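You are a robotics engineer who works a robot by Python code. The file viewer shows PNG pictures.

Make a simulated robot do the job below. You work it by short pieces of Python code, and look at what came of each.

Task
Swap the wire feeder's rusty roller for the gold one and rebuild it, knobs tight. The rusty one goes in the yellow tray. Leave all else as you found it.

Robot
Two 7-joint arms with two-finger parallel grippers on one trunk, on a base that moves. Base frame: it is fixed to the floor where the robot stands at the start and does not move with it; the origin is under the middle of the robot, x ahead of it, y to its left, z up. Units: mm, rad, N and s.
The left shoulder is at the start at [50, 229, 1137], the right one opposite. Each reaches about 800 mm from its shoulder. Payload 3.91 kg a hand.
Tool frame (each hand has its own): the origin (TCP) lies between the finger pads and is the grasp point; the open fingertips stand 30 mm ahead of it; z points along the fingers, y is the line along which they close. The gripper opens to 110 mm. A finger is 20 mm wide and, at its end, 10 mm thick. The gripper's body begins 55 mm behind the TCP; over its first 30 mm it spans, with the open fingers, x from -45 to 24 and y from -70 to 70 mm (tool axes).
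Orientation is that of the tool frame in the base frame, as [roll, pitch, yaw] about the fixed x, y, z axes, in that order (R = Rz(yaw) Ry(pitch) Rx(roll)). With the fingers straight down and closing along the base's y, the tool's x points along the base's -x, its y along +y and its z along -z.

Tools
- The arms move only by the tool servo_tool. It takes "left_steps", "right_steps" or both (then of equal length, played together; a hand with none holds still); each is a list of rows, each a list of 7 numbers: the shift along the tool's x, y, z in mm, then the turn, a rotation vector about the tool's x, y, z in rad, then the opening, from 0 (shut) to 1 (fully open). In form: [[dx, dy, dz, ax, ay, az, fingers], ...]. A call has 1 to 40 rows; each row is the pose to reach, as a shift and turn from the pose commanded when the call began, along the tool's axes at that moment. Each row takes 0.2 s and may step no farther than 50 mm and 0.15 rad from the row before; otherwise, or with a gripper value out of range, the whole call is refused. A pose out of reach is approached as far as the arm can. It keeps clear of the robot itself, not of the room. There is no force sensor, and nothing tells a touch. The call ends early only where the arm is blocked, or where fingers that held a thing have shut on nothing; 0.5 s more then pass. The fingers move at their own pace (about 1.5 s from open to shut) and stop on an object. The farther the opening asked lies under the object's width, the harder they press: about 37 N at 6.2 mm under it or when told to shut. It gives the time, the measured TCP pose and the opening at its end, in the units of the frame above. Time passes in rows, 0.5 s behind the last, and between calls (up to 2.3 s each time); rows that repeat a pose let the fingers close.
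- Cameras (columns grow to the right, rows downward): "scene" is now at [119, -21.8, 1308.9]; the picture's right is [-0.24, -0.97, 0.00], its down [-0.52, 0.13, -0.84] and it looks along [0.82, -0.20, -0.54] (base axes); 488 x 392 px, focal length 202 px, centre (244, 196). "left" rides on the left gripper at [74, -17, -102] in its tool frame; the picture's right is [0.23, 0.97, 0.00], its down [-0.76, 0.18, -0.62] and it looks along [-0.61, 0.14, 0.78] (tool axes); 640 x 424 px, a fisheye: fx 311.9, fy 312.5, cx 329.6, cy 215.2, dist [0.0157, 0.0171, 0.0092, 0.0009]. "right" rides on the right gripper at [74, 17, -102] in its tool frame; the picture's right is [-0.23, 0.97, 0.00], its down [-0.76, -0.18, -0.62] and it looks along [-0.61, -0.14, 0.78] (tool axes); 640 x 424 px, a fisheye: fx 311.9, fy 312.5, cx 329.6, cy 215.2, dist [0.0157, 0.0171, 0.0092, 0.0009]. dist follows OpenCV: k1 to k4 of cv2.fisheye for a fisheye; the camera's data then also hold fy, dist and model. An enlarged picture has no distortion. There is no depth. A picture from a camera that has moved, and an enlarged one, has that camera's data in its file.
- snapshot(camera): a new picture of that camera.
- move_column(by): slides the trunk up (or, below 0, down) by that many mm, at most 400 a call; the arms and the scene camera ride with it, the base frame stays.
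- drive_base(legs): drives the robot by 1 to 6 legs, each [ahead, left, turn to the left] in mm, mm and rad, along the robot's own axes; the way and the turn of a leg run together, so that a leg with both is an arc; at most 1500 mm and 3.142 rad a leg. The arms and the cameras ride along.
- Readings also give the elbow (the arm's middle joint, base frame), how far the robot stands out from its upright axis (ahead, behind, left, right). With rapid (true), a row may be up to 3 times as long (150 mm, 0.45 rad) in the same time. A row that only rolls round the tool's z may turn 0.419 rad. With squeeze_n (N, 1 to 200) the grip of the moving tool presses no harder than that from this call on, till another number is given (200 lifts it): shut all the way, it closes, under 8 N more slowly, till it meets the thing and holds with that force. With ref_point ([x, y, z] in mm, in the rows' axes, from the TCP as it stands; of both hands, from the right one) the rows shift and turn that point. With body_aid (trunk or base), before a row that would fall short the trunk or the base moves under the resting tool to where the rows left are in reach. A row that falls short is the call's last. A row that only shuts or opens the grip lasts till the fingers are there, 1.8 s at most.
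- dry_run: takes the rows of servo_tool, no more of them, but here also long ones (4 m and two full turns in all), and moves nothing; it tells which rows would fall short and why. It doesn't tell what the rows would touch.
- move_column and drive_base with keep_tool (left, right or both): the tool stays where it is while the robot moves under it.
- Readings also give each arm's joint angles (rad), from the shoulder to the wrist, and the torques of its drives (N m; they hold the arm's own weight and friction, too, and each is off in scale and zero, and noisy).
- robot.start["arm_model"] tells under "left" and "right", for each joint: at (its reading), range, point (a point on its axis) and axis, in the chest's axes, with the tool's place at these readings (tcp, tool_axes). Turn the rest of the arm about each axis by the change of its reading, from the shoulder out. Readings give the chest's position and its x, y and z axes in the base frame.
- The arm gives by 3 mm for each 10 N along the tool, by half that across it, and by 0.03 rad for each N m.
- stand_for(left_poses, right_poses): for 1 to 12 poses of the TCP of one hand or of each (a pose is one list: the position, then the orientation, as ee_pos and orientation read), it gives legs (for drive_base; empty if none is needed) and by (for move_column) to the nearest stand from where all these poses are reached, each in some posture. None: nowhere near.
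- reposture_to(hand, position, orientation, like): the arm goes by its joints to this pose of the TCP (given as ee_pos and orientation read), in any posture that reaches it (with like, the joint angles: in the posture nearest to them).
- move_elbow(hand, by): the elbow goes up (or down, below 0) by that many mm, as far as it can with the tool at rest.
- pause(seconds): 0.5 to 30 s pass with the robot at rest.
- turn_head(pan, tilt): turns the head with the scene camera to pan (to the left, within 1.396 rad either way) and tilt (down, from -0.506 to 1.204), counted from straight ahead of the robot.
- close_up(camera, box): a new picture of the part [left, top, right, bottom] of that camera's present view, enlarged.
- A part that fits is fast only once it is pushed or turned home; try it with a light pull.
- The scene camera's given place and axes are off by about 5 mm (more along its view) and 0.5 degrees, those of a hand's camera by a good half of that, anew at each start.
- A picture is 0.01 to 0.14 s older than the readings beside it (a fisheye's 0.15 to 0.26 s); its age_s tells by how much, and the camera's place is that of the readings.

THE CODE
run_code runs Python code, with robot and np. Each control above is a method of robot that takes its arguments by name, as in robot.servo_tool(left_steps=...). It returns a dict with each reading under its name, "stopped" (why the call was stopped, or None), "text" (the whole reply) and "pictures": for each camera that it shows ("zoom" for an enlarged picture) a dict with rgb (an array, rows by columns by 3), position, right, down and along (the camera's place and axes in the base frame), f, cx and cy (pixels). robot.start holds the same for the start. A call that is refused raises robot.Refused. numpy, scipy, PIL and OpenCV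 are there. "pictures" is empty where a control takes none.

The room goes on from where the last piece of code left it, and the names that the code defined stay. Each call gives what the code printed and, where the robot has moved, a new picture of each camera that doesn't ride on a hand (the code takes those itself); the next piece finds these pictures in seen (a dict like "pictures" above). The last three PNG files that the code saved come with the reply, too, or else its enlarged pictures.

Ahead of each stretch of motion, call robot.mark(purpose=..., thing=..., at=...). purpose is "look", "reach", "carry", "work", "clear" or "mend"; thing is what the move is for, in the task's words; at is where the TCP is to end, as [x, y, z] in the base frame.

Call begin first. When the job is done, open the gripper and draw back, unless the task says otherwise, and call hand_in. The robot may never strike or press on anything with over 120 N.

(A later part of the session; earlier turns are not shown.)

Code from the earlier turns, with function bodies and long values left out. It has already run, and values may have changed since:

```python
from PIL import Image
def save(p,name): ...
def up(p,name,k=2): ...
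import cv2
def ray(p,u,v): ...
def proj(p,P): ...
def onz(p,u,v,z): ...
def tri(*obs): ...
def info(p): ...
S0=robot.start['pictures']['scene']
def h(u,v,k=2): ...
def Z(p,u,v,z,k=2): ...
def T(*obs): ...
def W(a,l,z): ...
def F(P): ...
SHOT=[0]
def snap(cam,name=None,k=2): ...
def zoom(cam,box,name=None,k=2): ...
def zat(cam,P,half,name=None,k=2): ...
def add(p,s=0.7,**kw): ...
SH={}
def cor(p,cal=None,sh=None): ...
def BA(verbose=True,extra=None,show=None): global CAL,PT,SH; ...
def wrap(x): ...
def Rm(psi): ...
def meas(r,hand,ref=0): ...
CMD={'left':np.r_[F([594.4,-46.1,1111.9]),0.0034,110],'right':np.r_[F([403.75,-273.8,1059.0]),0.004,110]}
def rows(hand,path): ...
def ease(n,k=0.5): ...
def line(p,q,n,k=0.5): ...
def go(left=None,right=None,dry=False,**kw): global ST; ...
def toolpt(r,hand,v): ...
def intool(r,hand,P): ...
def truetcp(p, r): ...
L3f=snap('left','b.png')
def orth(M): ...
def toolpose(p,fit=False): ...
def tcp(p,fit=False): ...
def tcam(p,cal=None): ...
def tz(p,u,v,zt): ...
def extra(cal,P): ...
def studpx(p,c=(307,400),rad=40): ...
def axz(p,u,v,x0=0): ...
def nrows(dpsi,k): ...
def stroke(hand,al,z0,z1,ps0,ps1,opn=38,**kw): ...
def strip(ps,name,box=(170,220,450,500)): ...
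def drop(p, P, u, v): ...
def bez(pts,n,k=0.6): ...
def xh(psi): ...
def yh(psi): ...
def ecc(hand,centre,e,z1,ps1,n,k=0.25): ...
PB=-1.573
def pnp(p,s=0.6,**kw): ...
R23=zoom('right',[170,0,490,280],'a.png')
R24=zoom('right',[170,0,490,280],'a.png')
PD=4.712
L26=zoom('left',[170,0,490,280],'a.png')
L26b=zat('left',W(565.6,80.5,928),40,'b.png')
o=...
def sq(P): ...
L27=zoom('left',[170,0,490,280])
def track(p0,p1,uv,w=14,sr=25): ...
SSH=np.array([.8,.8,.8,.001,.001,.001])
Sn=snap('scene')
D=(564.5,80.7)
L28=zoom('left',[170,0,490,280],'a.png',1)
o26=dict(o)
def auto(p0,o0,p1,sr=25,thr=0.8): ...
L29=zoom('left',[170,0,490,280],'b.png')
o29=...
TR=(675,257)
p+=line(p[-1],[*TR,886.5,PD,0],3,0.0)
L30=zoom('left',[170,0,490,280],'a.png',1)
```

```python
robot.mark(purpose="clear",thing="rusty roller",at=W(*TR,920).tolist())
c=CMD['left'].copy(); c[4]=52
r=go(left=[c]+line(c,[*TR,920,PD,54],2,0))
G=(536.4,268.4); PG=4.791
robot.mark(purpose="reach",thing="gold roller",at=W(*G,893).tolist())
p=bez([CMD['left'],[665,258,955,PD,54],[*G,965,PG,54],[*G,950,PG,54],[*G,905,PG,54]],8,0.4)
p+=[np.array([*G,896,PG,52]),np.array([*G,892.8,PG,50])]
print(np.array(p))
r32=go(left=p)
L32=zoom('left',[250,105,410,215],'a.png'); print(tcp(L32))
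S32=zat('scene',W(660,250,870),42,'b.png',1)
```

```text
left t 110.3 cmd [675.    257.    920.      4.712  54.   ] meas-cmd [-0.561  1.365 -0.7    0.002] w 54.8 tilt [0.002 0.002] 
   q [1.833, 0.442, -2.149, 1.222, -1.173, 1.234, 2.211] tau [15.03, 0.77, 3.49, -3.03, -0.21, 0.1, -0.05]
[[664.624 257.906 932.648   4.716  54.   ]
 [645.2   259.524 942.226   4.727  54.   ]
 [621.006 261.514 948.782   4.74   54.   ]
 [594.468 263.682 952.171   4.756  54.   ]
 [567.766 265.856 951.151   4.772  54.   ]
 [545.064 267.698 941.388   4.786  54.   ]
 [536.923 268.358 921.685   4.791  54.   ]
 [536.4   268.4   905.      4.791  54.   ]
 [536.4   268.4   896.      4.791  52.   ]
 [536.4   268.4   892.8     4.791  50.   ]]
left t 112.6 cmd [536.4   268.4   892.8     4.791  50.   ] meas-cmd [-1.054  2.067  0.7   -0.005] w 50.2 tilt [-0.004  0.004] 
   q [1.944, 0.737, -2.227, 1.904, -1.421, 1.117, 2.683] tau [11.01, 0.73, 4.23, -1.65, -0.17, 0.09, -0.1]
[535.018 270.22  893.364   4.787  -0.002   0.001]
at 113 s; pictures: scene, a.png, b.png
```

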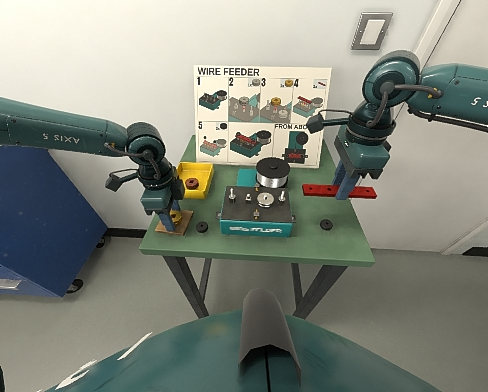

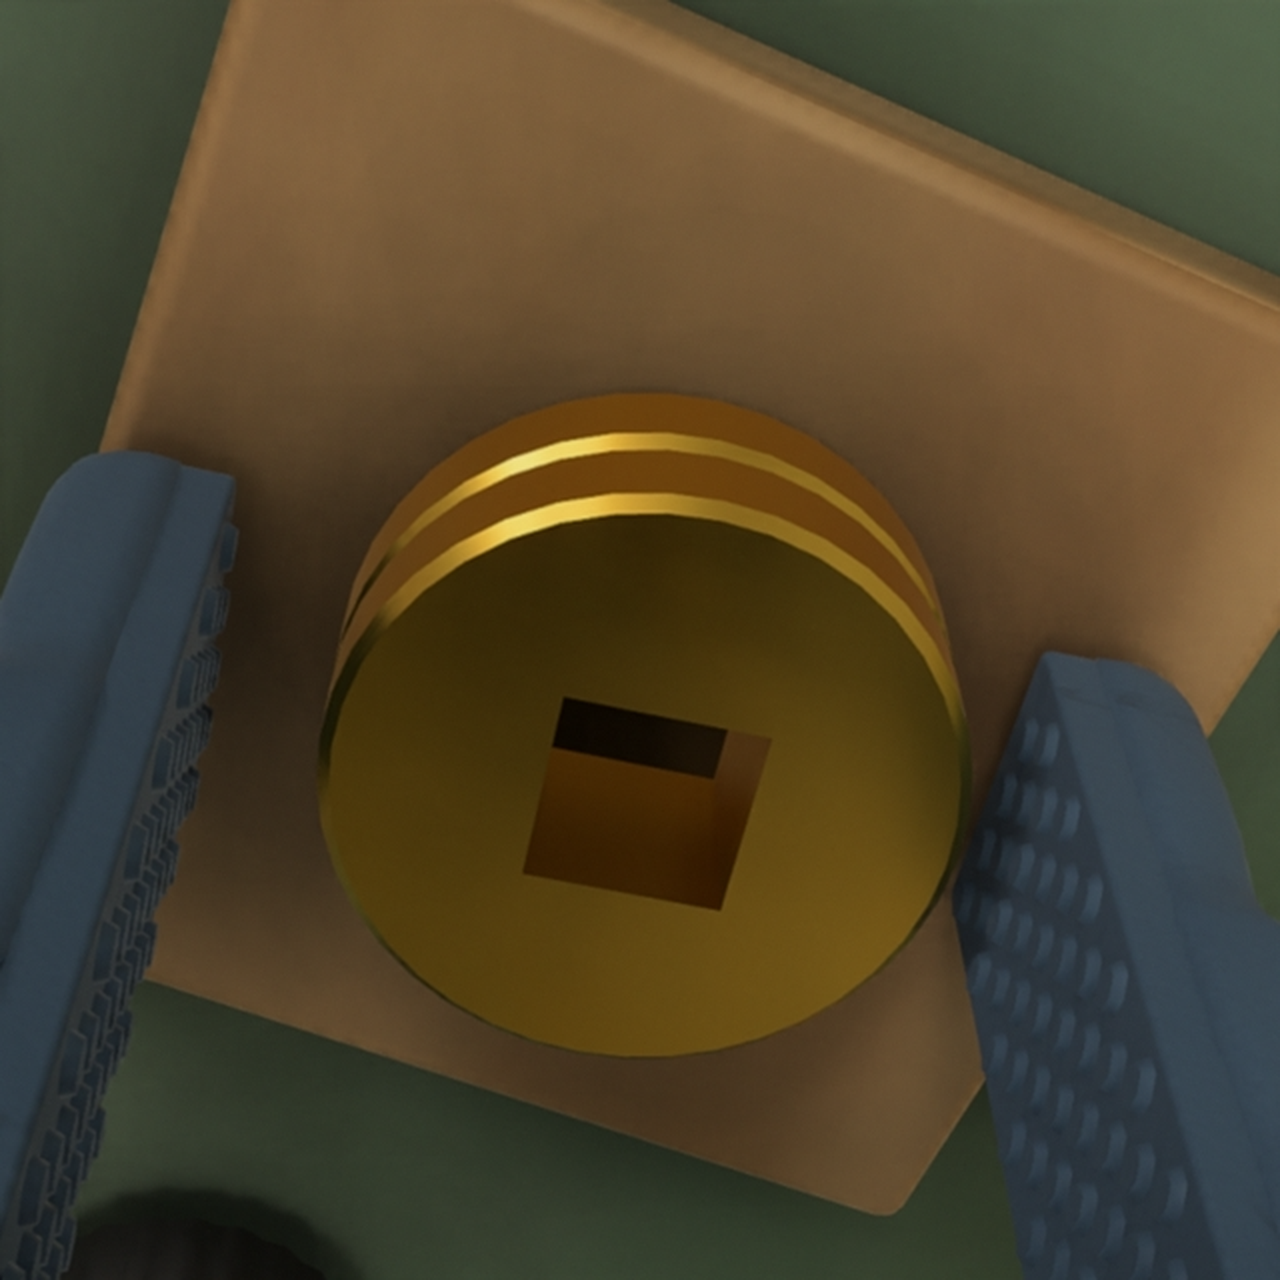

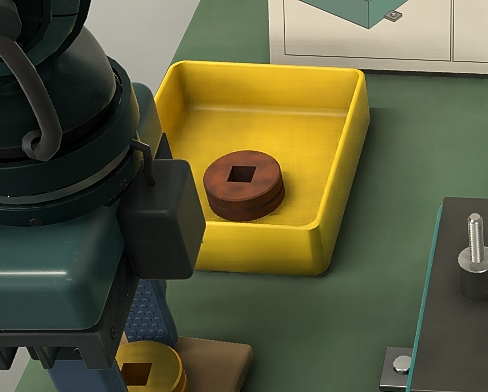

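```python
def sqt(p,uvs,zt):
    P=np.array([tz(p,*uv,zt) for uv in uvs]); c=P.mean(0); d=P[:,:2]-c[:2]
    ang=np.angle(np.sum(np.exp(4j*np.arctan2(d[:,1],d[:,0])))*-1)/4
    return c,round(float(ang),4),np.linalg.norm(d,axis=1)*2**.5
hu=[(564,696),(773,739),(722,911),(523,873)]
c,a,s=sqt(L32,hu,16.5); print(c,a,s)
print('rusty was',sqt(L29,[(592,811),(679,829),(660,898),(578,883)],15.1))
G=tuple(np.array(G)+c[0]*xh(PG)+c[1]*yh(PG)); print(G)
r33=go(left=[np.array([*G,892.2,PG,46]),np.array([*G,892.2,PG,0])])
L33=zoom('left',[250,105,410,215],'a.png'); print(tcp(L33))
hu33=[track(L32,L33,uv)[0] for uv in hu]; print(hu33); print(sqt(L33,hu33,15.5))
```

```text
[ 0.629  1.764 16.5  ] -0.004 [12.756 12.623 12.741 12.655]
rusty was (array([-0.451, -0.158, 15.1  ]), -0.0129, array([12.824, 12.443, 12.66 , 12.463]))
(np.float64(538.1095208670711), np.float64(269.1657639718133))
left t 113.5 cmd [538.11  269.166 892.2     4.791   0.   ] meas-cmd [-0.906  0.119  0.6    0.003] w 39.0 tilt [-0.003  0.004] 
   q [1.943, 0.735, -2.225, 1.897, -1.417, 1.119, 2.683] tau [11.82, 0.82, 3.94, -1.26, -0.13, 0.14, -0.08]
[537.868 268.661 894.834   4.793  -0.002   0.002]
[array([529.904, 710.491]), array([738.999, 755.003]), array([688.491, 925.651]), array([489.105, 886.532])]
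(array([-0.238, -0.14 , 15.5  ]), 0.0039, array([12.721, 12.566, 12.701, 12.614]))
at 114 s; pictures: scene, a.png
```

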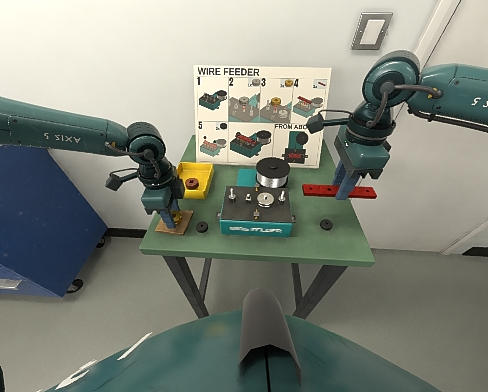

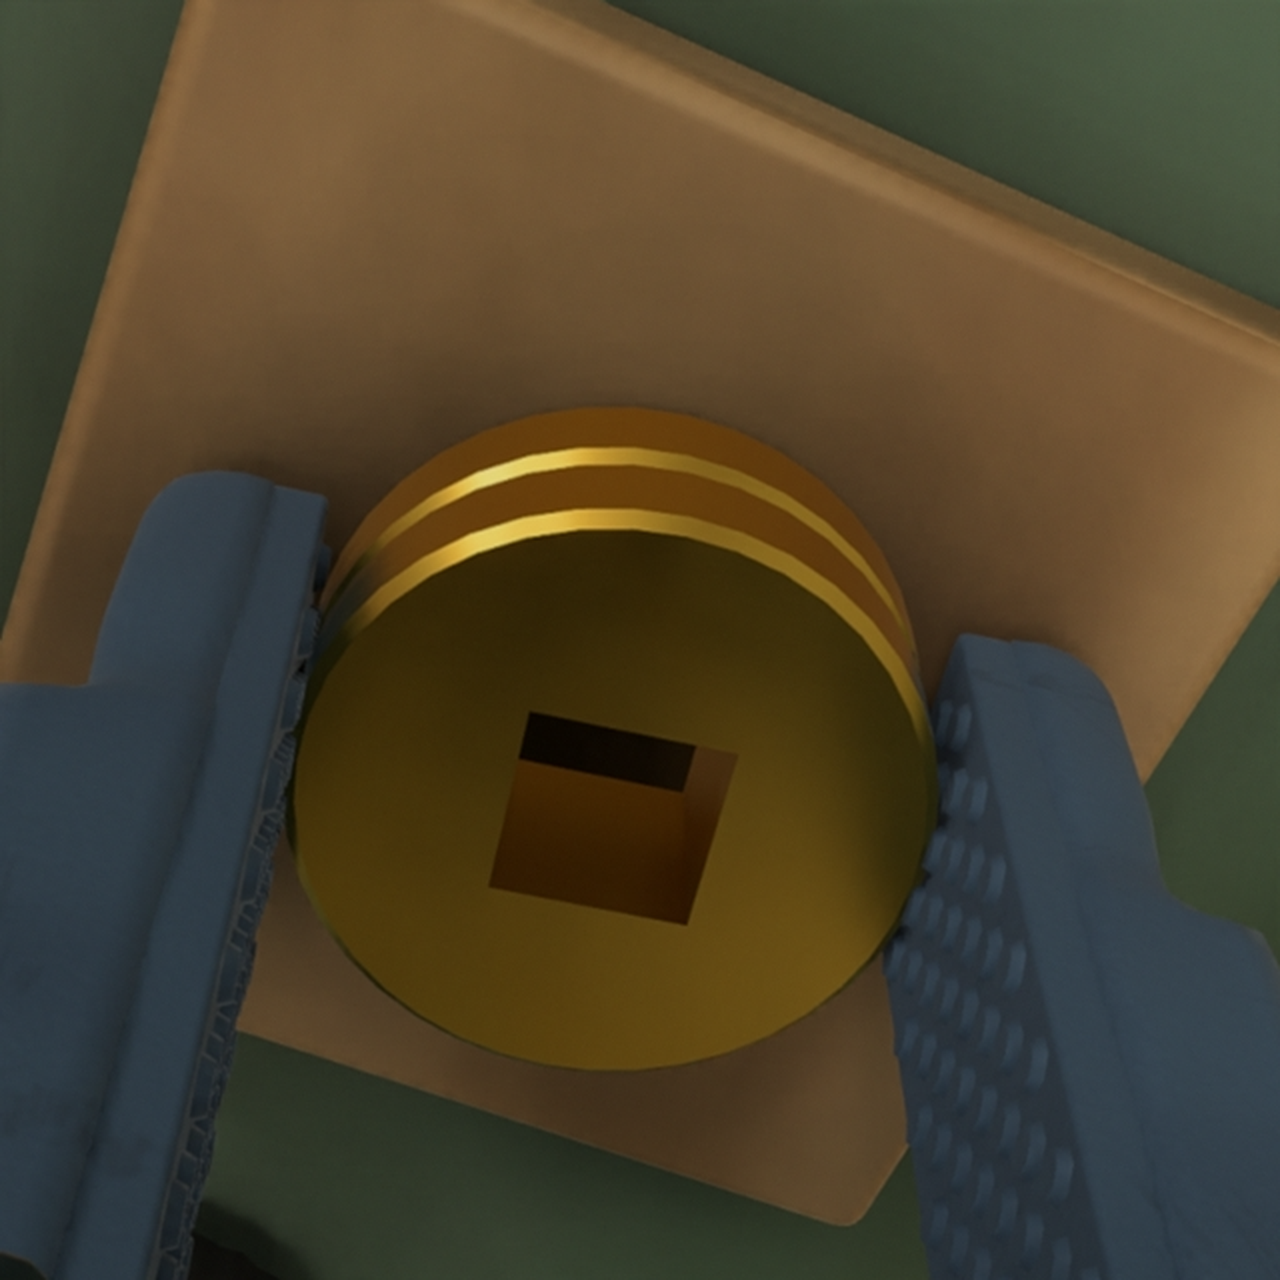

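```python
D=(564.9,80.9)
robot.mark(purpose="carry",thing="gold roller, onto the square shaft",at=W(*D,942.5).tolist())
p=bez([CMD['left'],[*G,1000,PG,0],[555,160,1020,PD,0],[*D,1035,PD,0],[*D,980,PD,0]],11,0.6)
p+=[np.array([*D,974,PD,0]),np.array([*D,972.5,PD,0])]
print(np.array(p))
r34=go(left=p)
L34=zoom('left',[170,0,490,280],'a.png',1); print(tcp(L34))
t34=auto(L29,o29,L34)
L34b=zoom('left',[250,105,410,215]); print(sqt(L34b,[track(L33,L34b,uv)[0] for uv in hu33],15.5))
```

```text
[[ 538.22   268.452  906.057    4.79     0.   ]
 [ 538.828  264.484  926.227    4.788    0.   ]
 [ 540.397  254.152  949.752    4.781    0.   ]
 [ 543.165  235.691  972.519    4.77     0.   ]
 [ 546.903  210.364  991.205    4.756    0.   ]
 [ 551.145  181.087 1004.579    4.742    0.   ]
 [ 555.464  150.652 1012.449    4.729    0.   ]
 [ 559.503  121.511 1014.328    4.72     0.   ]
 [ 562.83    96.817 1008.36     4.714    0.   ]
 [ 564.605   83.224  993.6      4.712    0.   ]
 [ 564.9     80.9    980.       4.712    0.   ]
 [ 564.9     80.9    974.       4.712    0.   ]
 [ 564.9     80.9    972.5      4.712    0.   ]]
left t 116.4 cmd [564.9    80.9   972.5     4.712   0.   ] meas-cmd [-0.106 -1.511 -1.4   -0.006] w 39.0 tilt [-0.001  0.002] 
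   q [1.96, 0.204, -1.998, 1.552, -1.164, 1.262, 2.763] tau [13.69, 3.51, 4.03, -2.84, -0.25, 0.03, -0.04]
[565.259  80.022 971.451   4.707   0.002   0.001]
['studL', 'pFL', 'pBL', 'boltL', 'kF', 'kB', 'gFL', 'gBL']
pnp [564.893  79.52  972.891   4.708   0.001  -0.   ] res 1.9
(array([-0.223, -0.142, 15.5  ]), 0.0048, array([12.749, 12.556, 12.697, 12.622]))
at 116 s; pictures: scene, a.png
```

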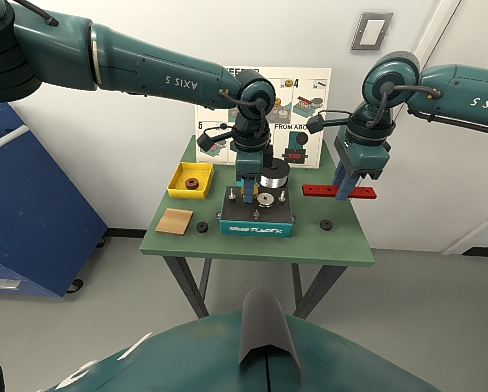

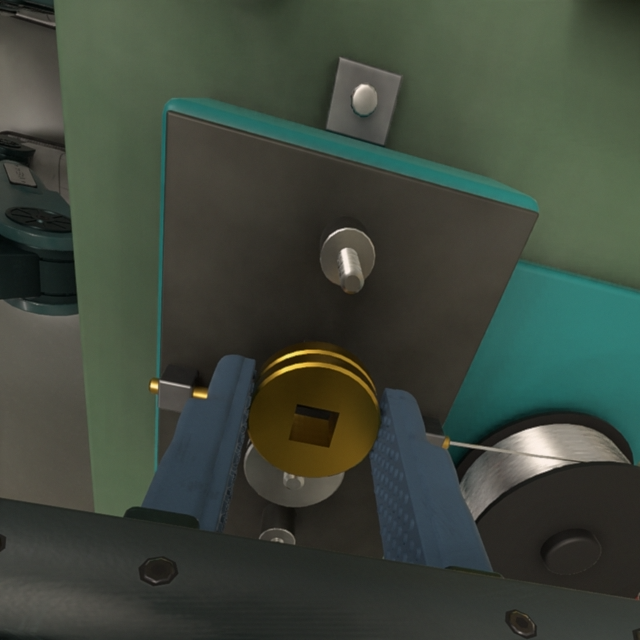

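```python
D=(565.7,82.0)
p=[np.array([*D,969,4.714,0])]; p+=line(p[0],[*D,941,4.714,0],8,0.4)
r35=go(left=p)
L35=zoom('left',[170,0,490,280],'a.png',1); print(tcp(L35))
t35=auto(L26,o26,L35)
L35b=zoom('left',[250,105,410,215],'b.png',1); print(sqt(L35b,[track(L33,L35b,uv)[0] for uv in hu33],15.5))
S35=zat('scene',W(563,70,925),40,'c.png')
```

```text
left t 118.4 cmd [565.7    82.    941.      4.714   0.   ] meas-cmd [-0.164 -0.371  2.5    0.003] w 39.0 tilt [-0.001  0.002] 
   q [1.911, 0.197, -2.03, 1.546, -1.203, 1.215, 2.777] tau [11.71, 2.28, 2.86, -2.63, -0.44, 0.0, -0.09]
[566.147  81.366 943.052   4.717  -0.002   0.002]
['studL', 'pinD', 'pinS', 'pFL', 'pBL', 'boltL', 'kF', 'kB']
pnp [566.188  81.265 943.087   4.716  -0.002  -0.   ] res 1.4
(array([-0.583, -0.212, 15.5  ]), -0.0349, array([12.011, 12.985, 12.515, 12.172]))
at 118 s; pictures: scene, a.png, b.png, c.png
```

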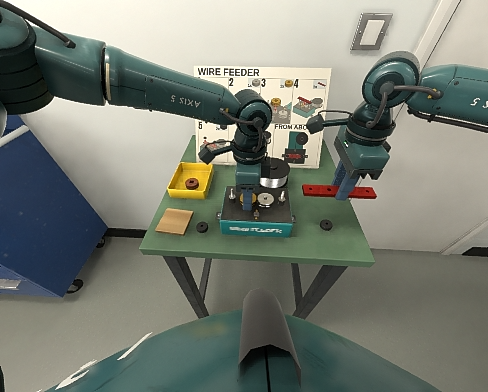

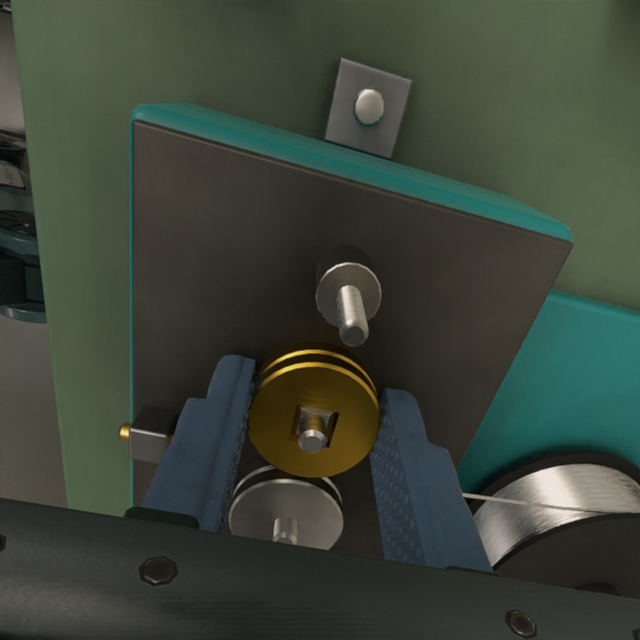

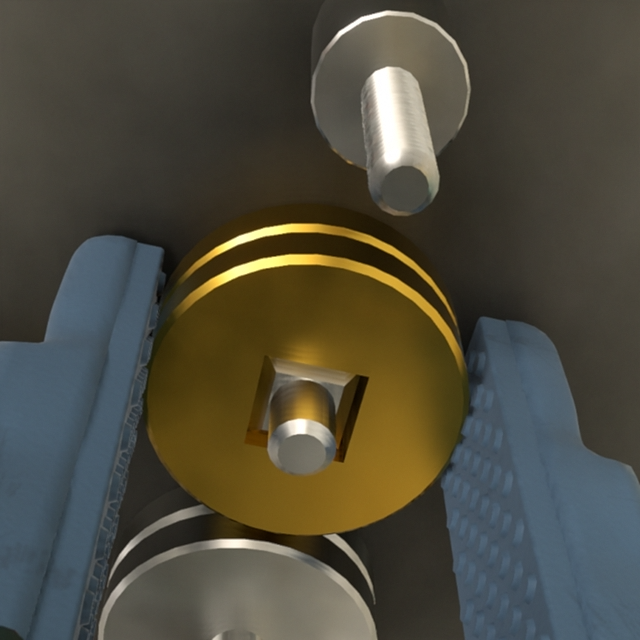

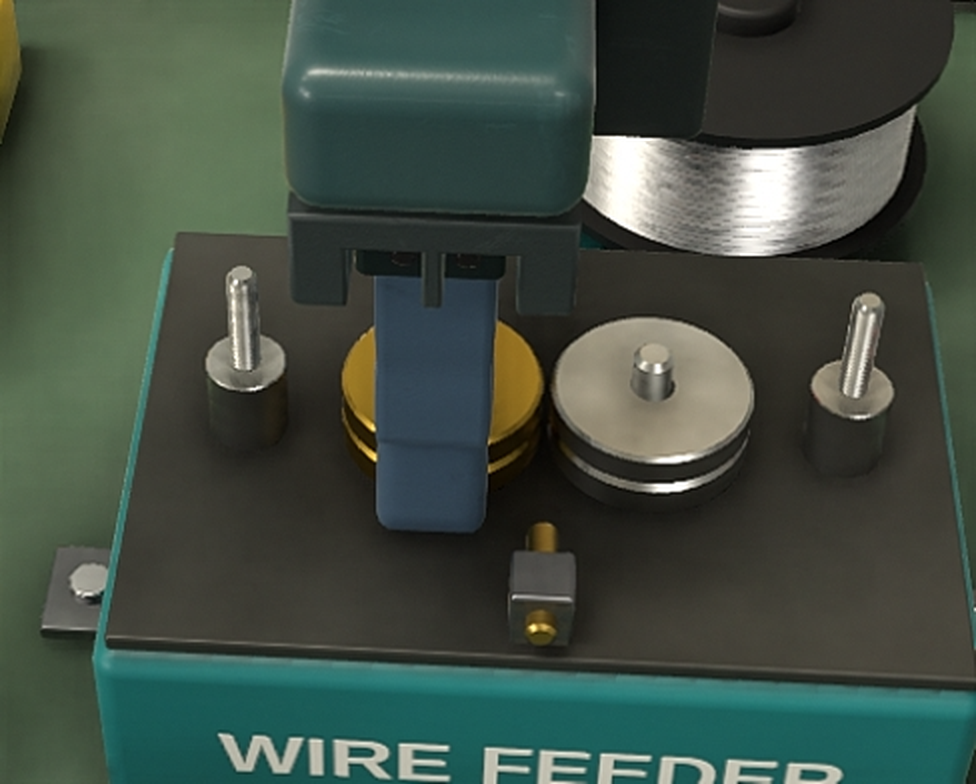

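```python
print('gold seated',sq([Z(L35b,*uv,927.2,1) for uv in [(264,354),(369,377),(344,462),(244,443)]]))
print('rusty was',sq([Z(L26b,*uv,927.2) for uv in [(468,375),(891,463),(789,811),(386,733)]]))
robot.mark(purpose="clear",thing="gold roller",at=W(528,225,1000).tolist())
c=CMD['left'].copy(); c[4]=52; c[2]=942.5
p=[c,c]+bez([c,[*D,1020,PD,52],[555,120,1025,PD,50],[528,225,1000,4.8,44]],8,0.5)
print(np.array(p))
r=go(left=p)
S36=zat('scene',W(563,70,925),30,'c.png')
L36=zat('left',W(520,193,866),45,'b.png',1)
robot.mark(purpose="carry",thing="red bar, back onto the studs",at=W(565.3,59,959).tolist())
BAR=(564.4,59.4)
p=bez([CMD['right'],[563,40,1008,PB,0],[*BAR,1002,PB,0],[*BAR,991,PB,0]],8,0.8)
p+=[np.array([*BAR,988.5,PB,0]),np.array([*BAR,988,PB,0])]
r37=go(right=p)
R37=zoom('right',[170,0,490,280],'a.png'); print(tcp(R37))
o24=dict(pFL=(160,256),pBL=(916,21),boltL=(519,43),pBR=(952,948),gFL=(359,739),gBL=(415,729),gBR=(436,782),gFR=(381,792))
t23=pnp(R23,studL=(497,397),pFL=(63,270),boltL=(496,25),pBR=(985,1034),gFL=(313,821),gBL=(378,809),gBR=(403,867),gFR=(340,879))
t24=pnp(R24,**o24)
t37=auto(R24,o24,R37)
```

```text
gold seated (array([566.021,  80.838, 927.2  ]), 0.0021, array([12.868, 12.597, 12.733, 12.708]))
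rusty was (array([565.671,  80.615, 927.2  ]), -0.0035, array([12.669, 12.647, 12.657, 12.678]))
[[ 565.7     82.     942.5      4.714   52.   ]
 [ 565.7     82.     942.5      4.714   52.   ]
 [ 565.509   82.681  959.04     4.714   51.964]
 [ 564.246   87.247  981.986    4.714   51.72 ]
 [ 559.925  103.137 1004.175    4.718   50.855]
 [ 552.51   130.905 1013.031    4.732   49.319]
 [ 544.788  160.242 1012.265    4.75    47.675]
 [ 537.786  187.113 1008.186    4.77    46.157]
 [ 532.024  209.378 1003.602    4.787   44.891]
 [ 528.     225.    1000.       4.8     44.   ]]
left t 121.0 cmd [ 528.   225.  1000.     4.8   44. ] meas-cmd [-0.768  0.648  0.2   -0.001] w 42.9 tilt [0.001 0.   ] 
   q [2.129, 0.668, -2.084, 1.916, -1.204, 1.304, 2.74] tau [11.22, 0.01, 3.9, -2.66, -0.08, 0.17, -0.02]
right t 123.3 cmd [564.4    59.4   988.     -1.573   0.   ] meas-cmd [-1.932 -1.278  0.3    0.001] w 26.7 tilt [-0.002 -0.001] 
   q [1.721, 0.26, -1.635, 1.534, -1.424, 1.552, -0.297] tau [14.57, 0.83, 6.09, -1.1, -0.18, -0.14, -0.05]
[564.469  58.249 987.317  -1.572  -0.003   0.002]
pnp [565.132  58.524 959.846  -1.574  -0.003   0.001] res 2.4
pnp [564.4    58.632 989.796  -1.572  -0.001  -0.001] res 1.7
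['pFL', 'pBL', 'boltL', 'pBR', 'gFL', 'gBL', 'gBR', 'gFR']
pnp [564.707  57.09  988.961  -1.572  -0.002   0.   ] res 1.7
at 123 s; pictures: scene, c.png, b.png, a.png
```

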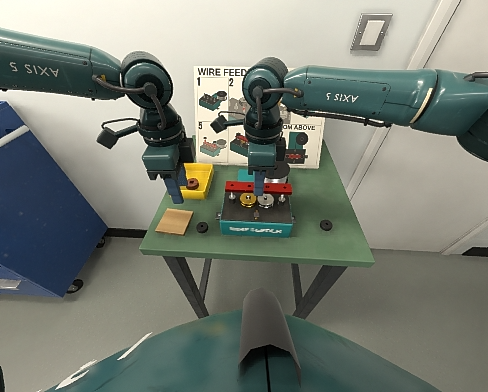

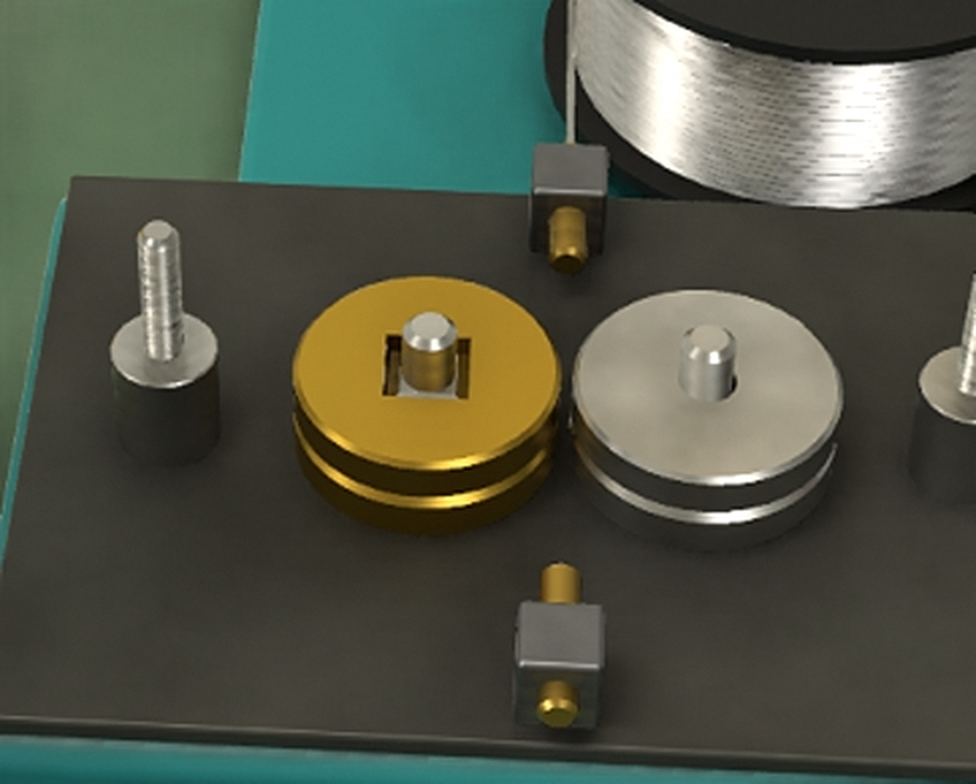

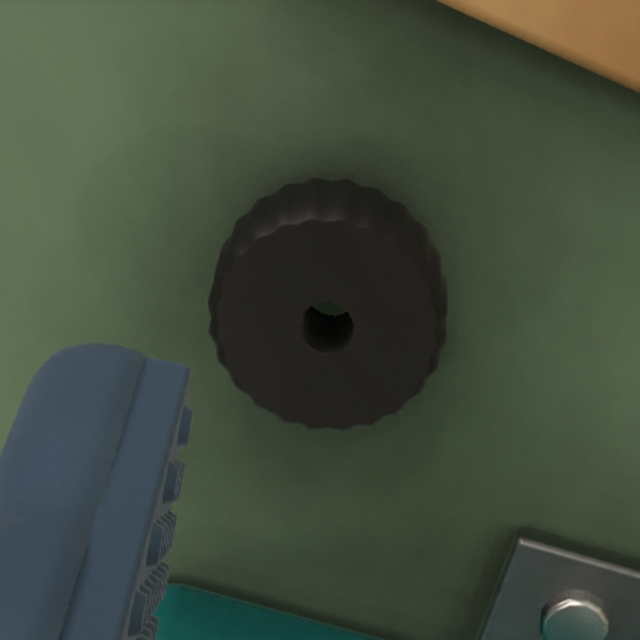

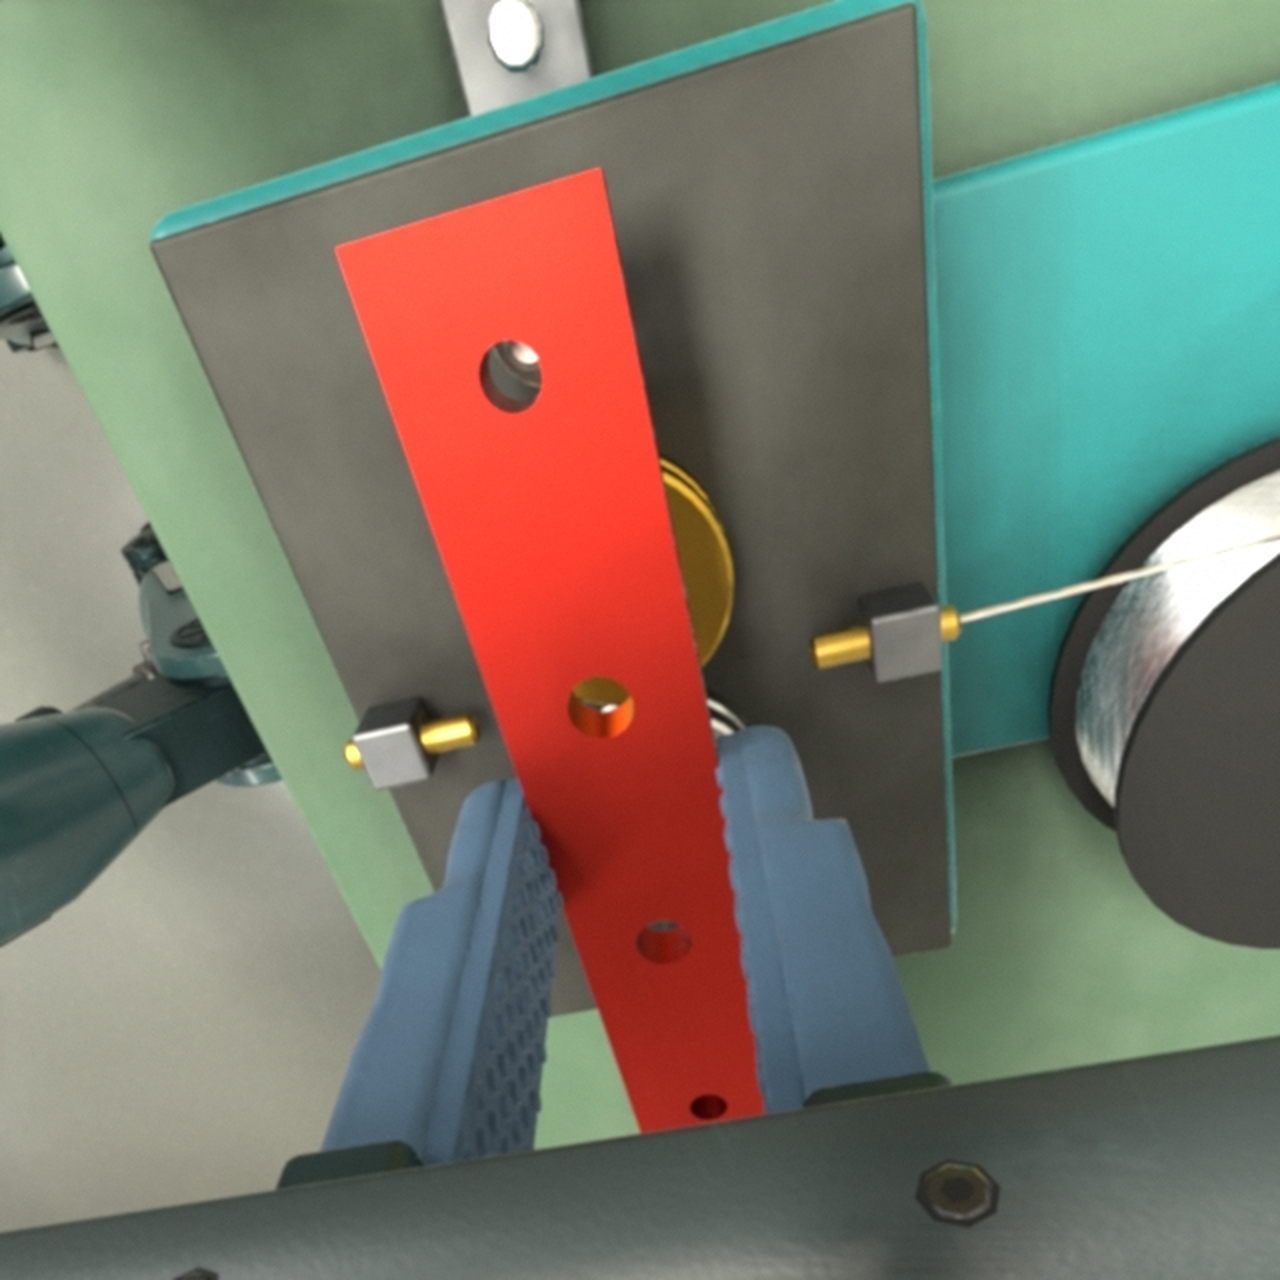

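```python
HL=tz(R37,511,376,21.8); HR=tz(R37,708,1106,21.8); print(HL,HR,np.linalg.norm(HL-HR))
def holes(p):
    P,R=toolpose(p,True); e=[F(P+R@(H+[0,0,8.6])-PT[n]) for H,n in ((HL,'studL'),(HR,'studR'))]; print('holes-studs',e); return np.array(e)
holes(R23); holes(R24); e=holes(R37)
m=e.mean(0); dpsi=(e[0,0]-e[1,0])/120; print(m,dpsi)
BAR=(BAR[0]-m[0],BAR[1]-m[1]); PB2=PB+dpsi
r38=go(right=line(CMD['right'],[*BAR,984.5,PB2,0],3,1.0))
R38=zoom('right',[170,0,490,280]); t38=auto(R24,o24,R38); e=holes(R38)
R38L=zat('right',PT['studL'],45,'b.png',1)
S38=zat('scene',W(563,60,940),42,'c.png')
```

```text
[61.168  0.236 21.8  ] [-58.773  -0.123  21.8  ] 119.94133279749542
holes-studs [array([ -0.316,   0.011, -22.943]), array([ -0.888,   0.025, -22.995])]
holes-studs [array([-1.131,  0.074,  6.917]), array([-1.45 ,  0.087,  7.043])]
holes-studs [array([-0.852, -1.45 ,  6.118]), array([-1.193, -1.437,  6.173])]
[-1.023 -1.443  6.145] 0.002837773118812517
right t 124.0 cmd [565.423  60.843 984.5    -1.57    0.   ] meas-cmd [-0.093 -0.527  1.5   -0.001] w 26.7 tilt [-0.004 -0.001] 
   q [1.716, 0.255, -1.637, 1.531, -1.428, 1.546, -0.295] tau [14.77, 0.79, 6.37, -1.22, -0.12, -0.07, 0.02]
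['pFL', 'pBL', 'boltL', 'pBR', 'gFL', 'gBL', 'gBR', 'gFR']
pnp [564.699  58.658 987.646  -1.572  -0.002  -0.002] res 1.9
holes-studs [array([-0.837,  0.064,  4.694]), array([-1.223,  0.077,  4.963])]
at 124 s; pictures: scene, b.png, c.png
```

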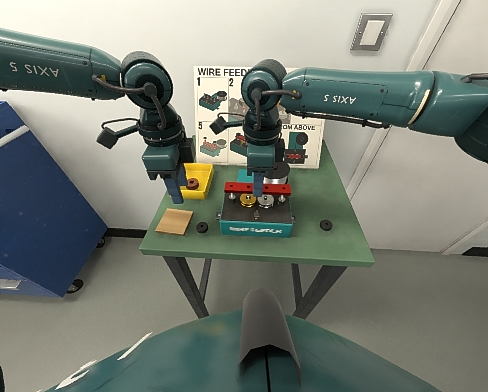

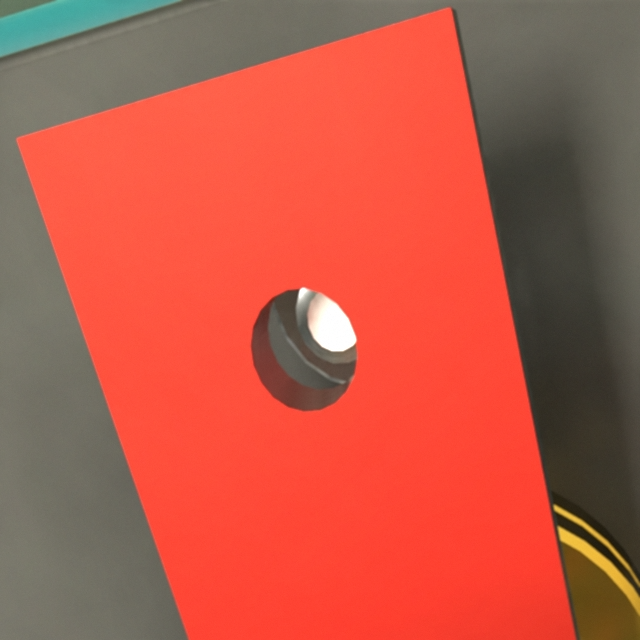

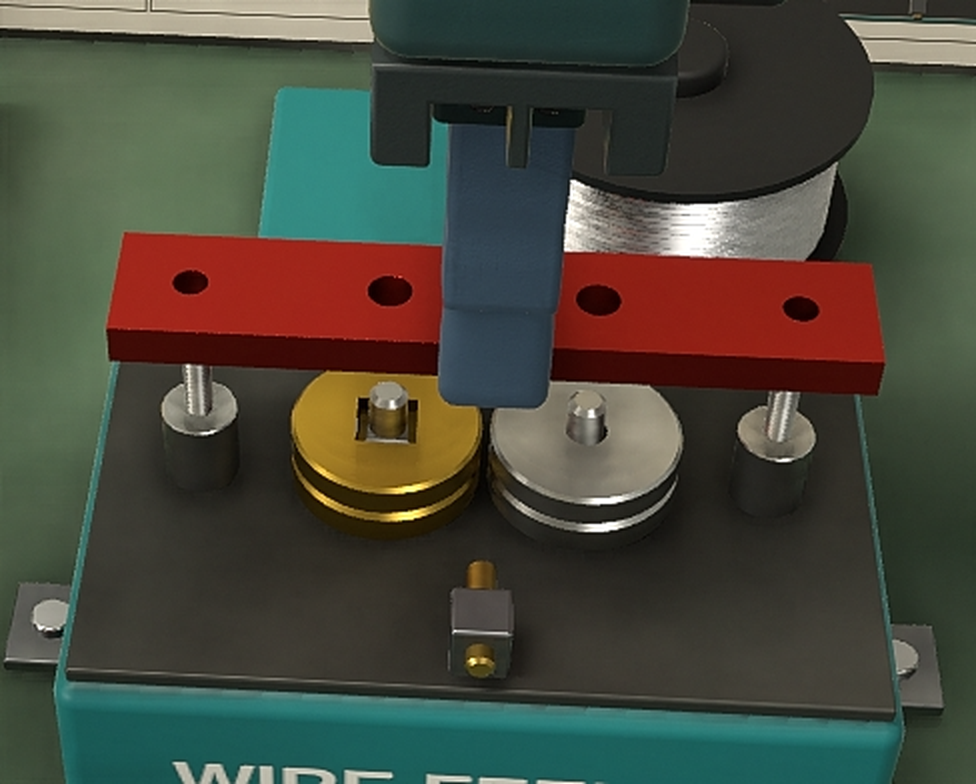

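```python
BAR=(565.8,60.7)
r39=go(right=line(CMD['right'],[*BAR,977.5,PB2,0],4,0.5))
R39=zoom('right',[170,0,490,280],'a.png',1); t39=auto(R24,o24,R39,sr=30); e=holes(R39)
print([track(R37,R39,uv) for uv in [(335,247),(601,167),(708,1106)]])
if e[:,2].max()<-2.0:
    r40=go(right=line(CMD['right'],[565.4,60.3,957.3,PB2,0],6,0.6))
    R40=zoom('right',[170,0,490,280],'b.png',1)
    o23=dict(studL=(497,397),pFL=(63,270),boltL=(496,25),pBR=(985,1034),gFL=(313,821),gBL=(378,809),gBR=(403,867),gFR=(340,879))
    t40=auto(R23,o23,R40); e=holes(R40)
S40=zat('scene',W(563,60,940),42,'c.png')
```

```text
right t 125.2 cmd [565.8   60.7  977.5   -1.57   0.  ] meas-cmd [-0.446 -1.428  1.4   -0.001] w 26.7 tilt [-0.002 -0.001] 
   q [1.703, 0.253, -1.646, 1.531, -1.438, 1.536, -0.295] tau [15.56, 0.9, 6.11, -0.98, -0.09, -0.04, 0.05]
['pFL', 'pBL', 'boltL', 'pBR', 'gFL', 'gBL', 'gBR', 'gFR']
pnp [565.276  59.408 979.729  -1.572  -0.002  -0.001] res 2.0
holes-studs [array([-0.254,  0.851, -3.149]), array([-0.621,  0.864, -3.026])]
[(array([334.867, 246.956]), 1.0), (array([601.04 , 166.839]), 1.0), (array([ 708.228, 1106.013]), 0.99)]
right t 126.5 cmd [565.4   60.3  957.3   -1.57   0.  ] meas-cmd [-0.995 -1.021  2.    -0.001] w 26.7 tilt [-0.002 -0.001] 
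   q [1.672, 0.255, -1.665, 1.536, -1.468, 1.506, -0.291] tau [13.07, 0.8, 5.8, -0.51, -0.1, -0.38, -0.1]
['studL', 'pFL', 'boltL', 'pBR', 'gFL', 'gBL', 'gBR', 'gFR']
pnp [565.113  59.165 960.657  -1.573  -0.001   0.001] res 2.5
holes-studs [array([ -0.344,   0.66 , -22.114]), array([ -0.778,   0.673, -22.199])]
at 127 s; pictures: scene, a.png, b.png, c.png
```

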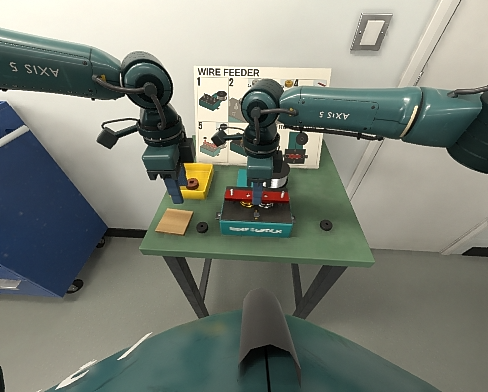

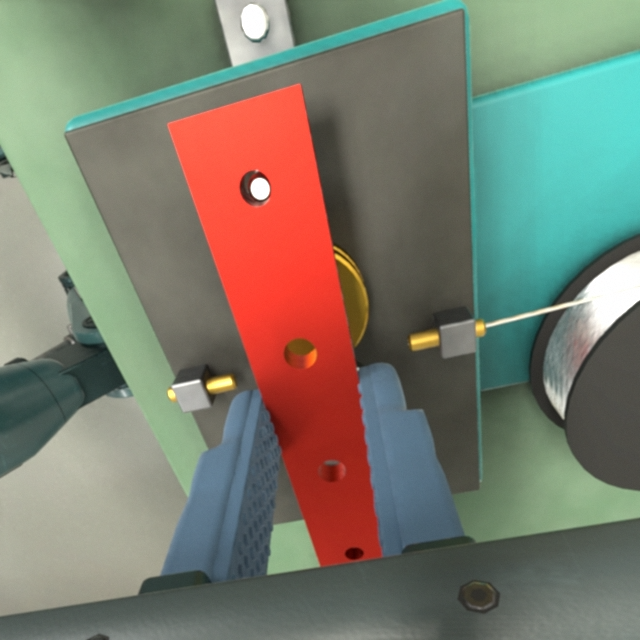

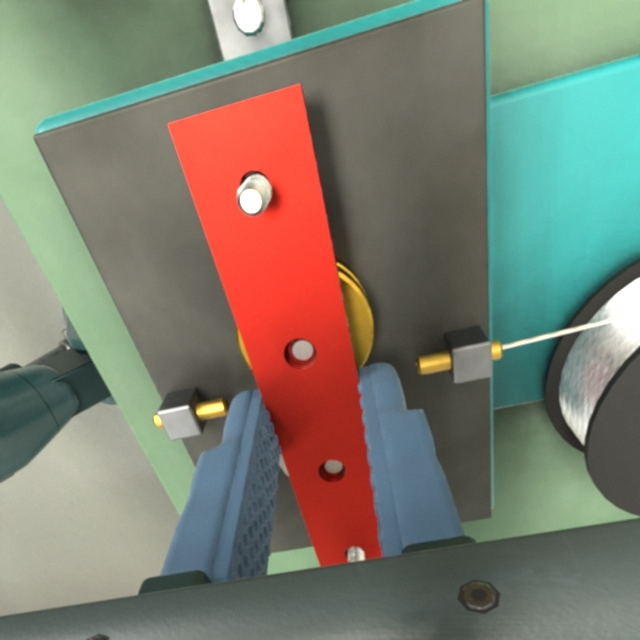

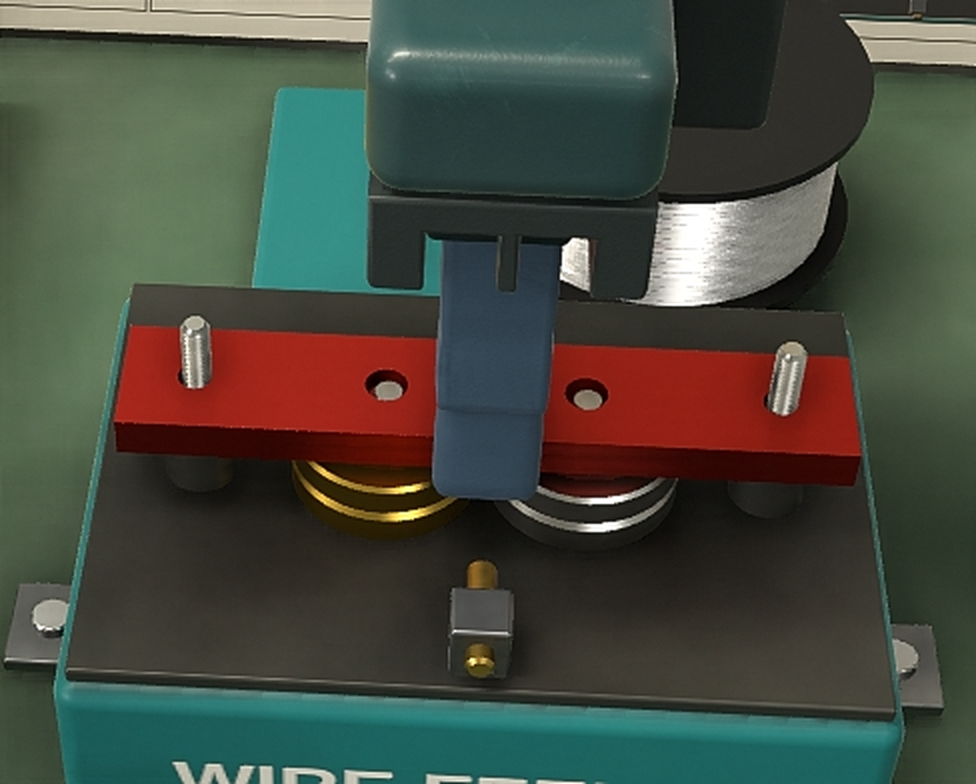

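```python
kl=F(Z(L36,328,325,866.4,1)); print(kl)
robot.mark(purpose="clear",thing="red bar",at=W(565.4,59,995).tolist())
c=CMD['right'].copy(); c[4]=42
r=go(right=[c]+line(c,[565.4,59,995,PB2,44],2,0))
S41=zat('scene',W(563,60,940),42,'c.png')
PL=(520.3,193); PR=(544.8,-120.5)
robot.mark(purpose="reach",thing="the two knobs on the table",at=W(*PR,883).tolist())
pr=bez([CMD['right'],[563,40,1020,-1.45,44],[*PR,1030,0.5,44],[*PR,990,0.72,44],[*PR,900,0.72,44]],14,0.5)
pr+=[np.array([*PR,890,0.72,44]),np.array([*PR,885,0.72,42]),np.array([*PR,883.5,0.72,40])]
pl=[CMD['left'].copy()]*7+bez([CMD['left'],[*PL,985,4.78,44],[*PL,900,4.75,44]],7,0.6)
pl+=[np.array([*PL,890,4.75,44]),np.array([*PL,885,4.75,42]),np.array([*PL,883.5,4.75,40])]
print(np.array(pr)); go(left=pl,right=pr,dry=True)
r42=go(left=pl,right=pr,rapid=True)
L42=zoom('left',[250,105,410,215]); R42=zoom('right',[250,105,410,215]); print(tcp(L42),tcp(R42))
def br(p,g=1.8): return np.clip(p['rgb'].astype(float)*g,0,255).astype(np.uint8)
Image.fromarray(np.hstack([br(L42),br(R42,1.3)])).save('a.png')
```

```text
[519.634 194.838 866.4  ]
right t 128.2 cmd [565.4   59.   995.    -1.57  44.  ] meas-cmd [-1.212  0.944  2.3   -0.001] w 45.1 tilt [-0.     0.001] 
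   q [1.731, 0.257, -1.62, 1.529, -1.415, 1.567, -0.295] tau [14.25, 0.91, 6.06, -1.36, 0.05, 0.01, -0.03]
[[ 564.216   49.132 1001.883   -1.479   44.   ]
 [ 562.637   35.596 1006.663   -1.333   44.   ]
 [ 560.773   19.461 1010.217   -1.149   44.   ]
 [ 558.691    1.351 1012.58    -0.935   44.   ]
 [ 556.458  -18.147 1013.57    -0.698   44.   ]
 [ 554.141  -38.429 1012.849   -0.445   44.   ]
 [ 551.813  -58.836 1009.874   -0.184   44.   ]
 [ 549.568  -78.552 1003.758    0.078   44.   ]
 [ 547.545  -96.333  993.053    0.324   44.   ]
 [ 545.994 -109.985  976.156    0.527   44.   ]
 [ 545.154 -117.376  954.443    0.65    44.   ]
 [ 544.866 -119.916  932.798    0.702   44.   ]
 [ 544.805 -120.457  914.252    0.717   44.   ]
 [ 544.8   -120.5    900.       0.72    44.   ]
 [ 544.8   -120.5    890.       0.72    44.   ]
 [ 544.8   -120.5    885.       0.72    42.   ]
 [ 544.8   -120.5    883.5      0.72    40.   ]]
DRY every row is in reach
left t 132.1 cmd [520.3  193.   883.5    4.75  40.  ] meas-cmd [ 0.198  0.058 -0.1    0.002] w 40.0 tilt [-0.002  0.003] 
   q [1.89, 0.532, -2.173, 1.904, -1.429, 1.08, 2.859] tau [12.51, 2.05, 4.28, -1.19, -0.19, 0.14, -0.02]
right t 132.1 cmd [ 544.8  -120.5   883.5     0.72   40.  ] meas-cmd [-1.186 -0.43   1.    -0.001] w 39.2 tilt [-0.003 -0.004] 
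   q [1.475, 0.805, -1.651, 1.861, -1.676, 1.45, -2.791] tau [12.9, 1.14, 5.67, -0.23, -0.03, 0.05, -0.01]
[522.19  193.742 885.211   4.751  -0.001   0.002] [ 545.394 -121.179  884.427    0.719   -0.002   -0.002]
at 132 s; pictures: scene, c.png, a.png
```

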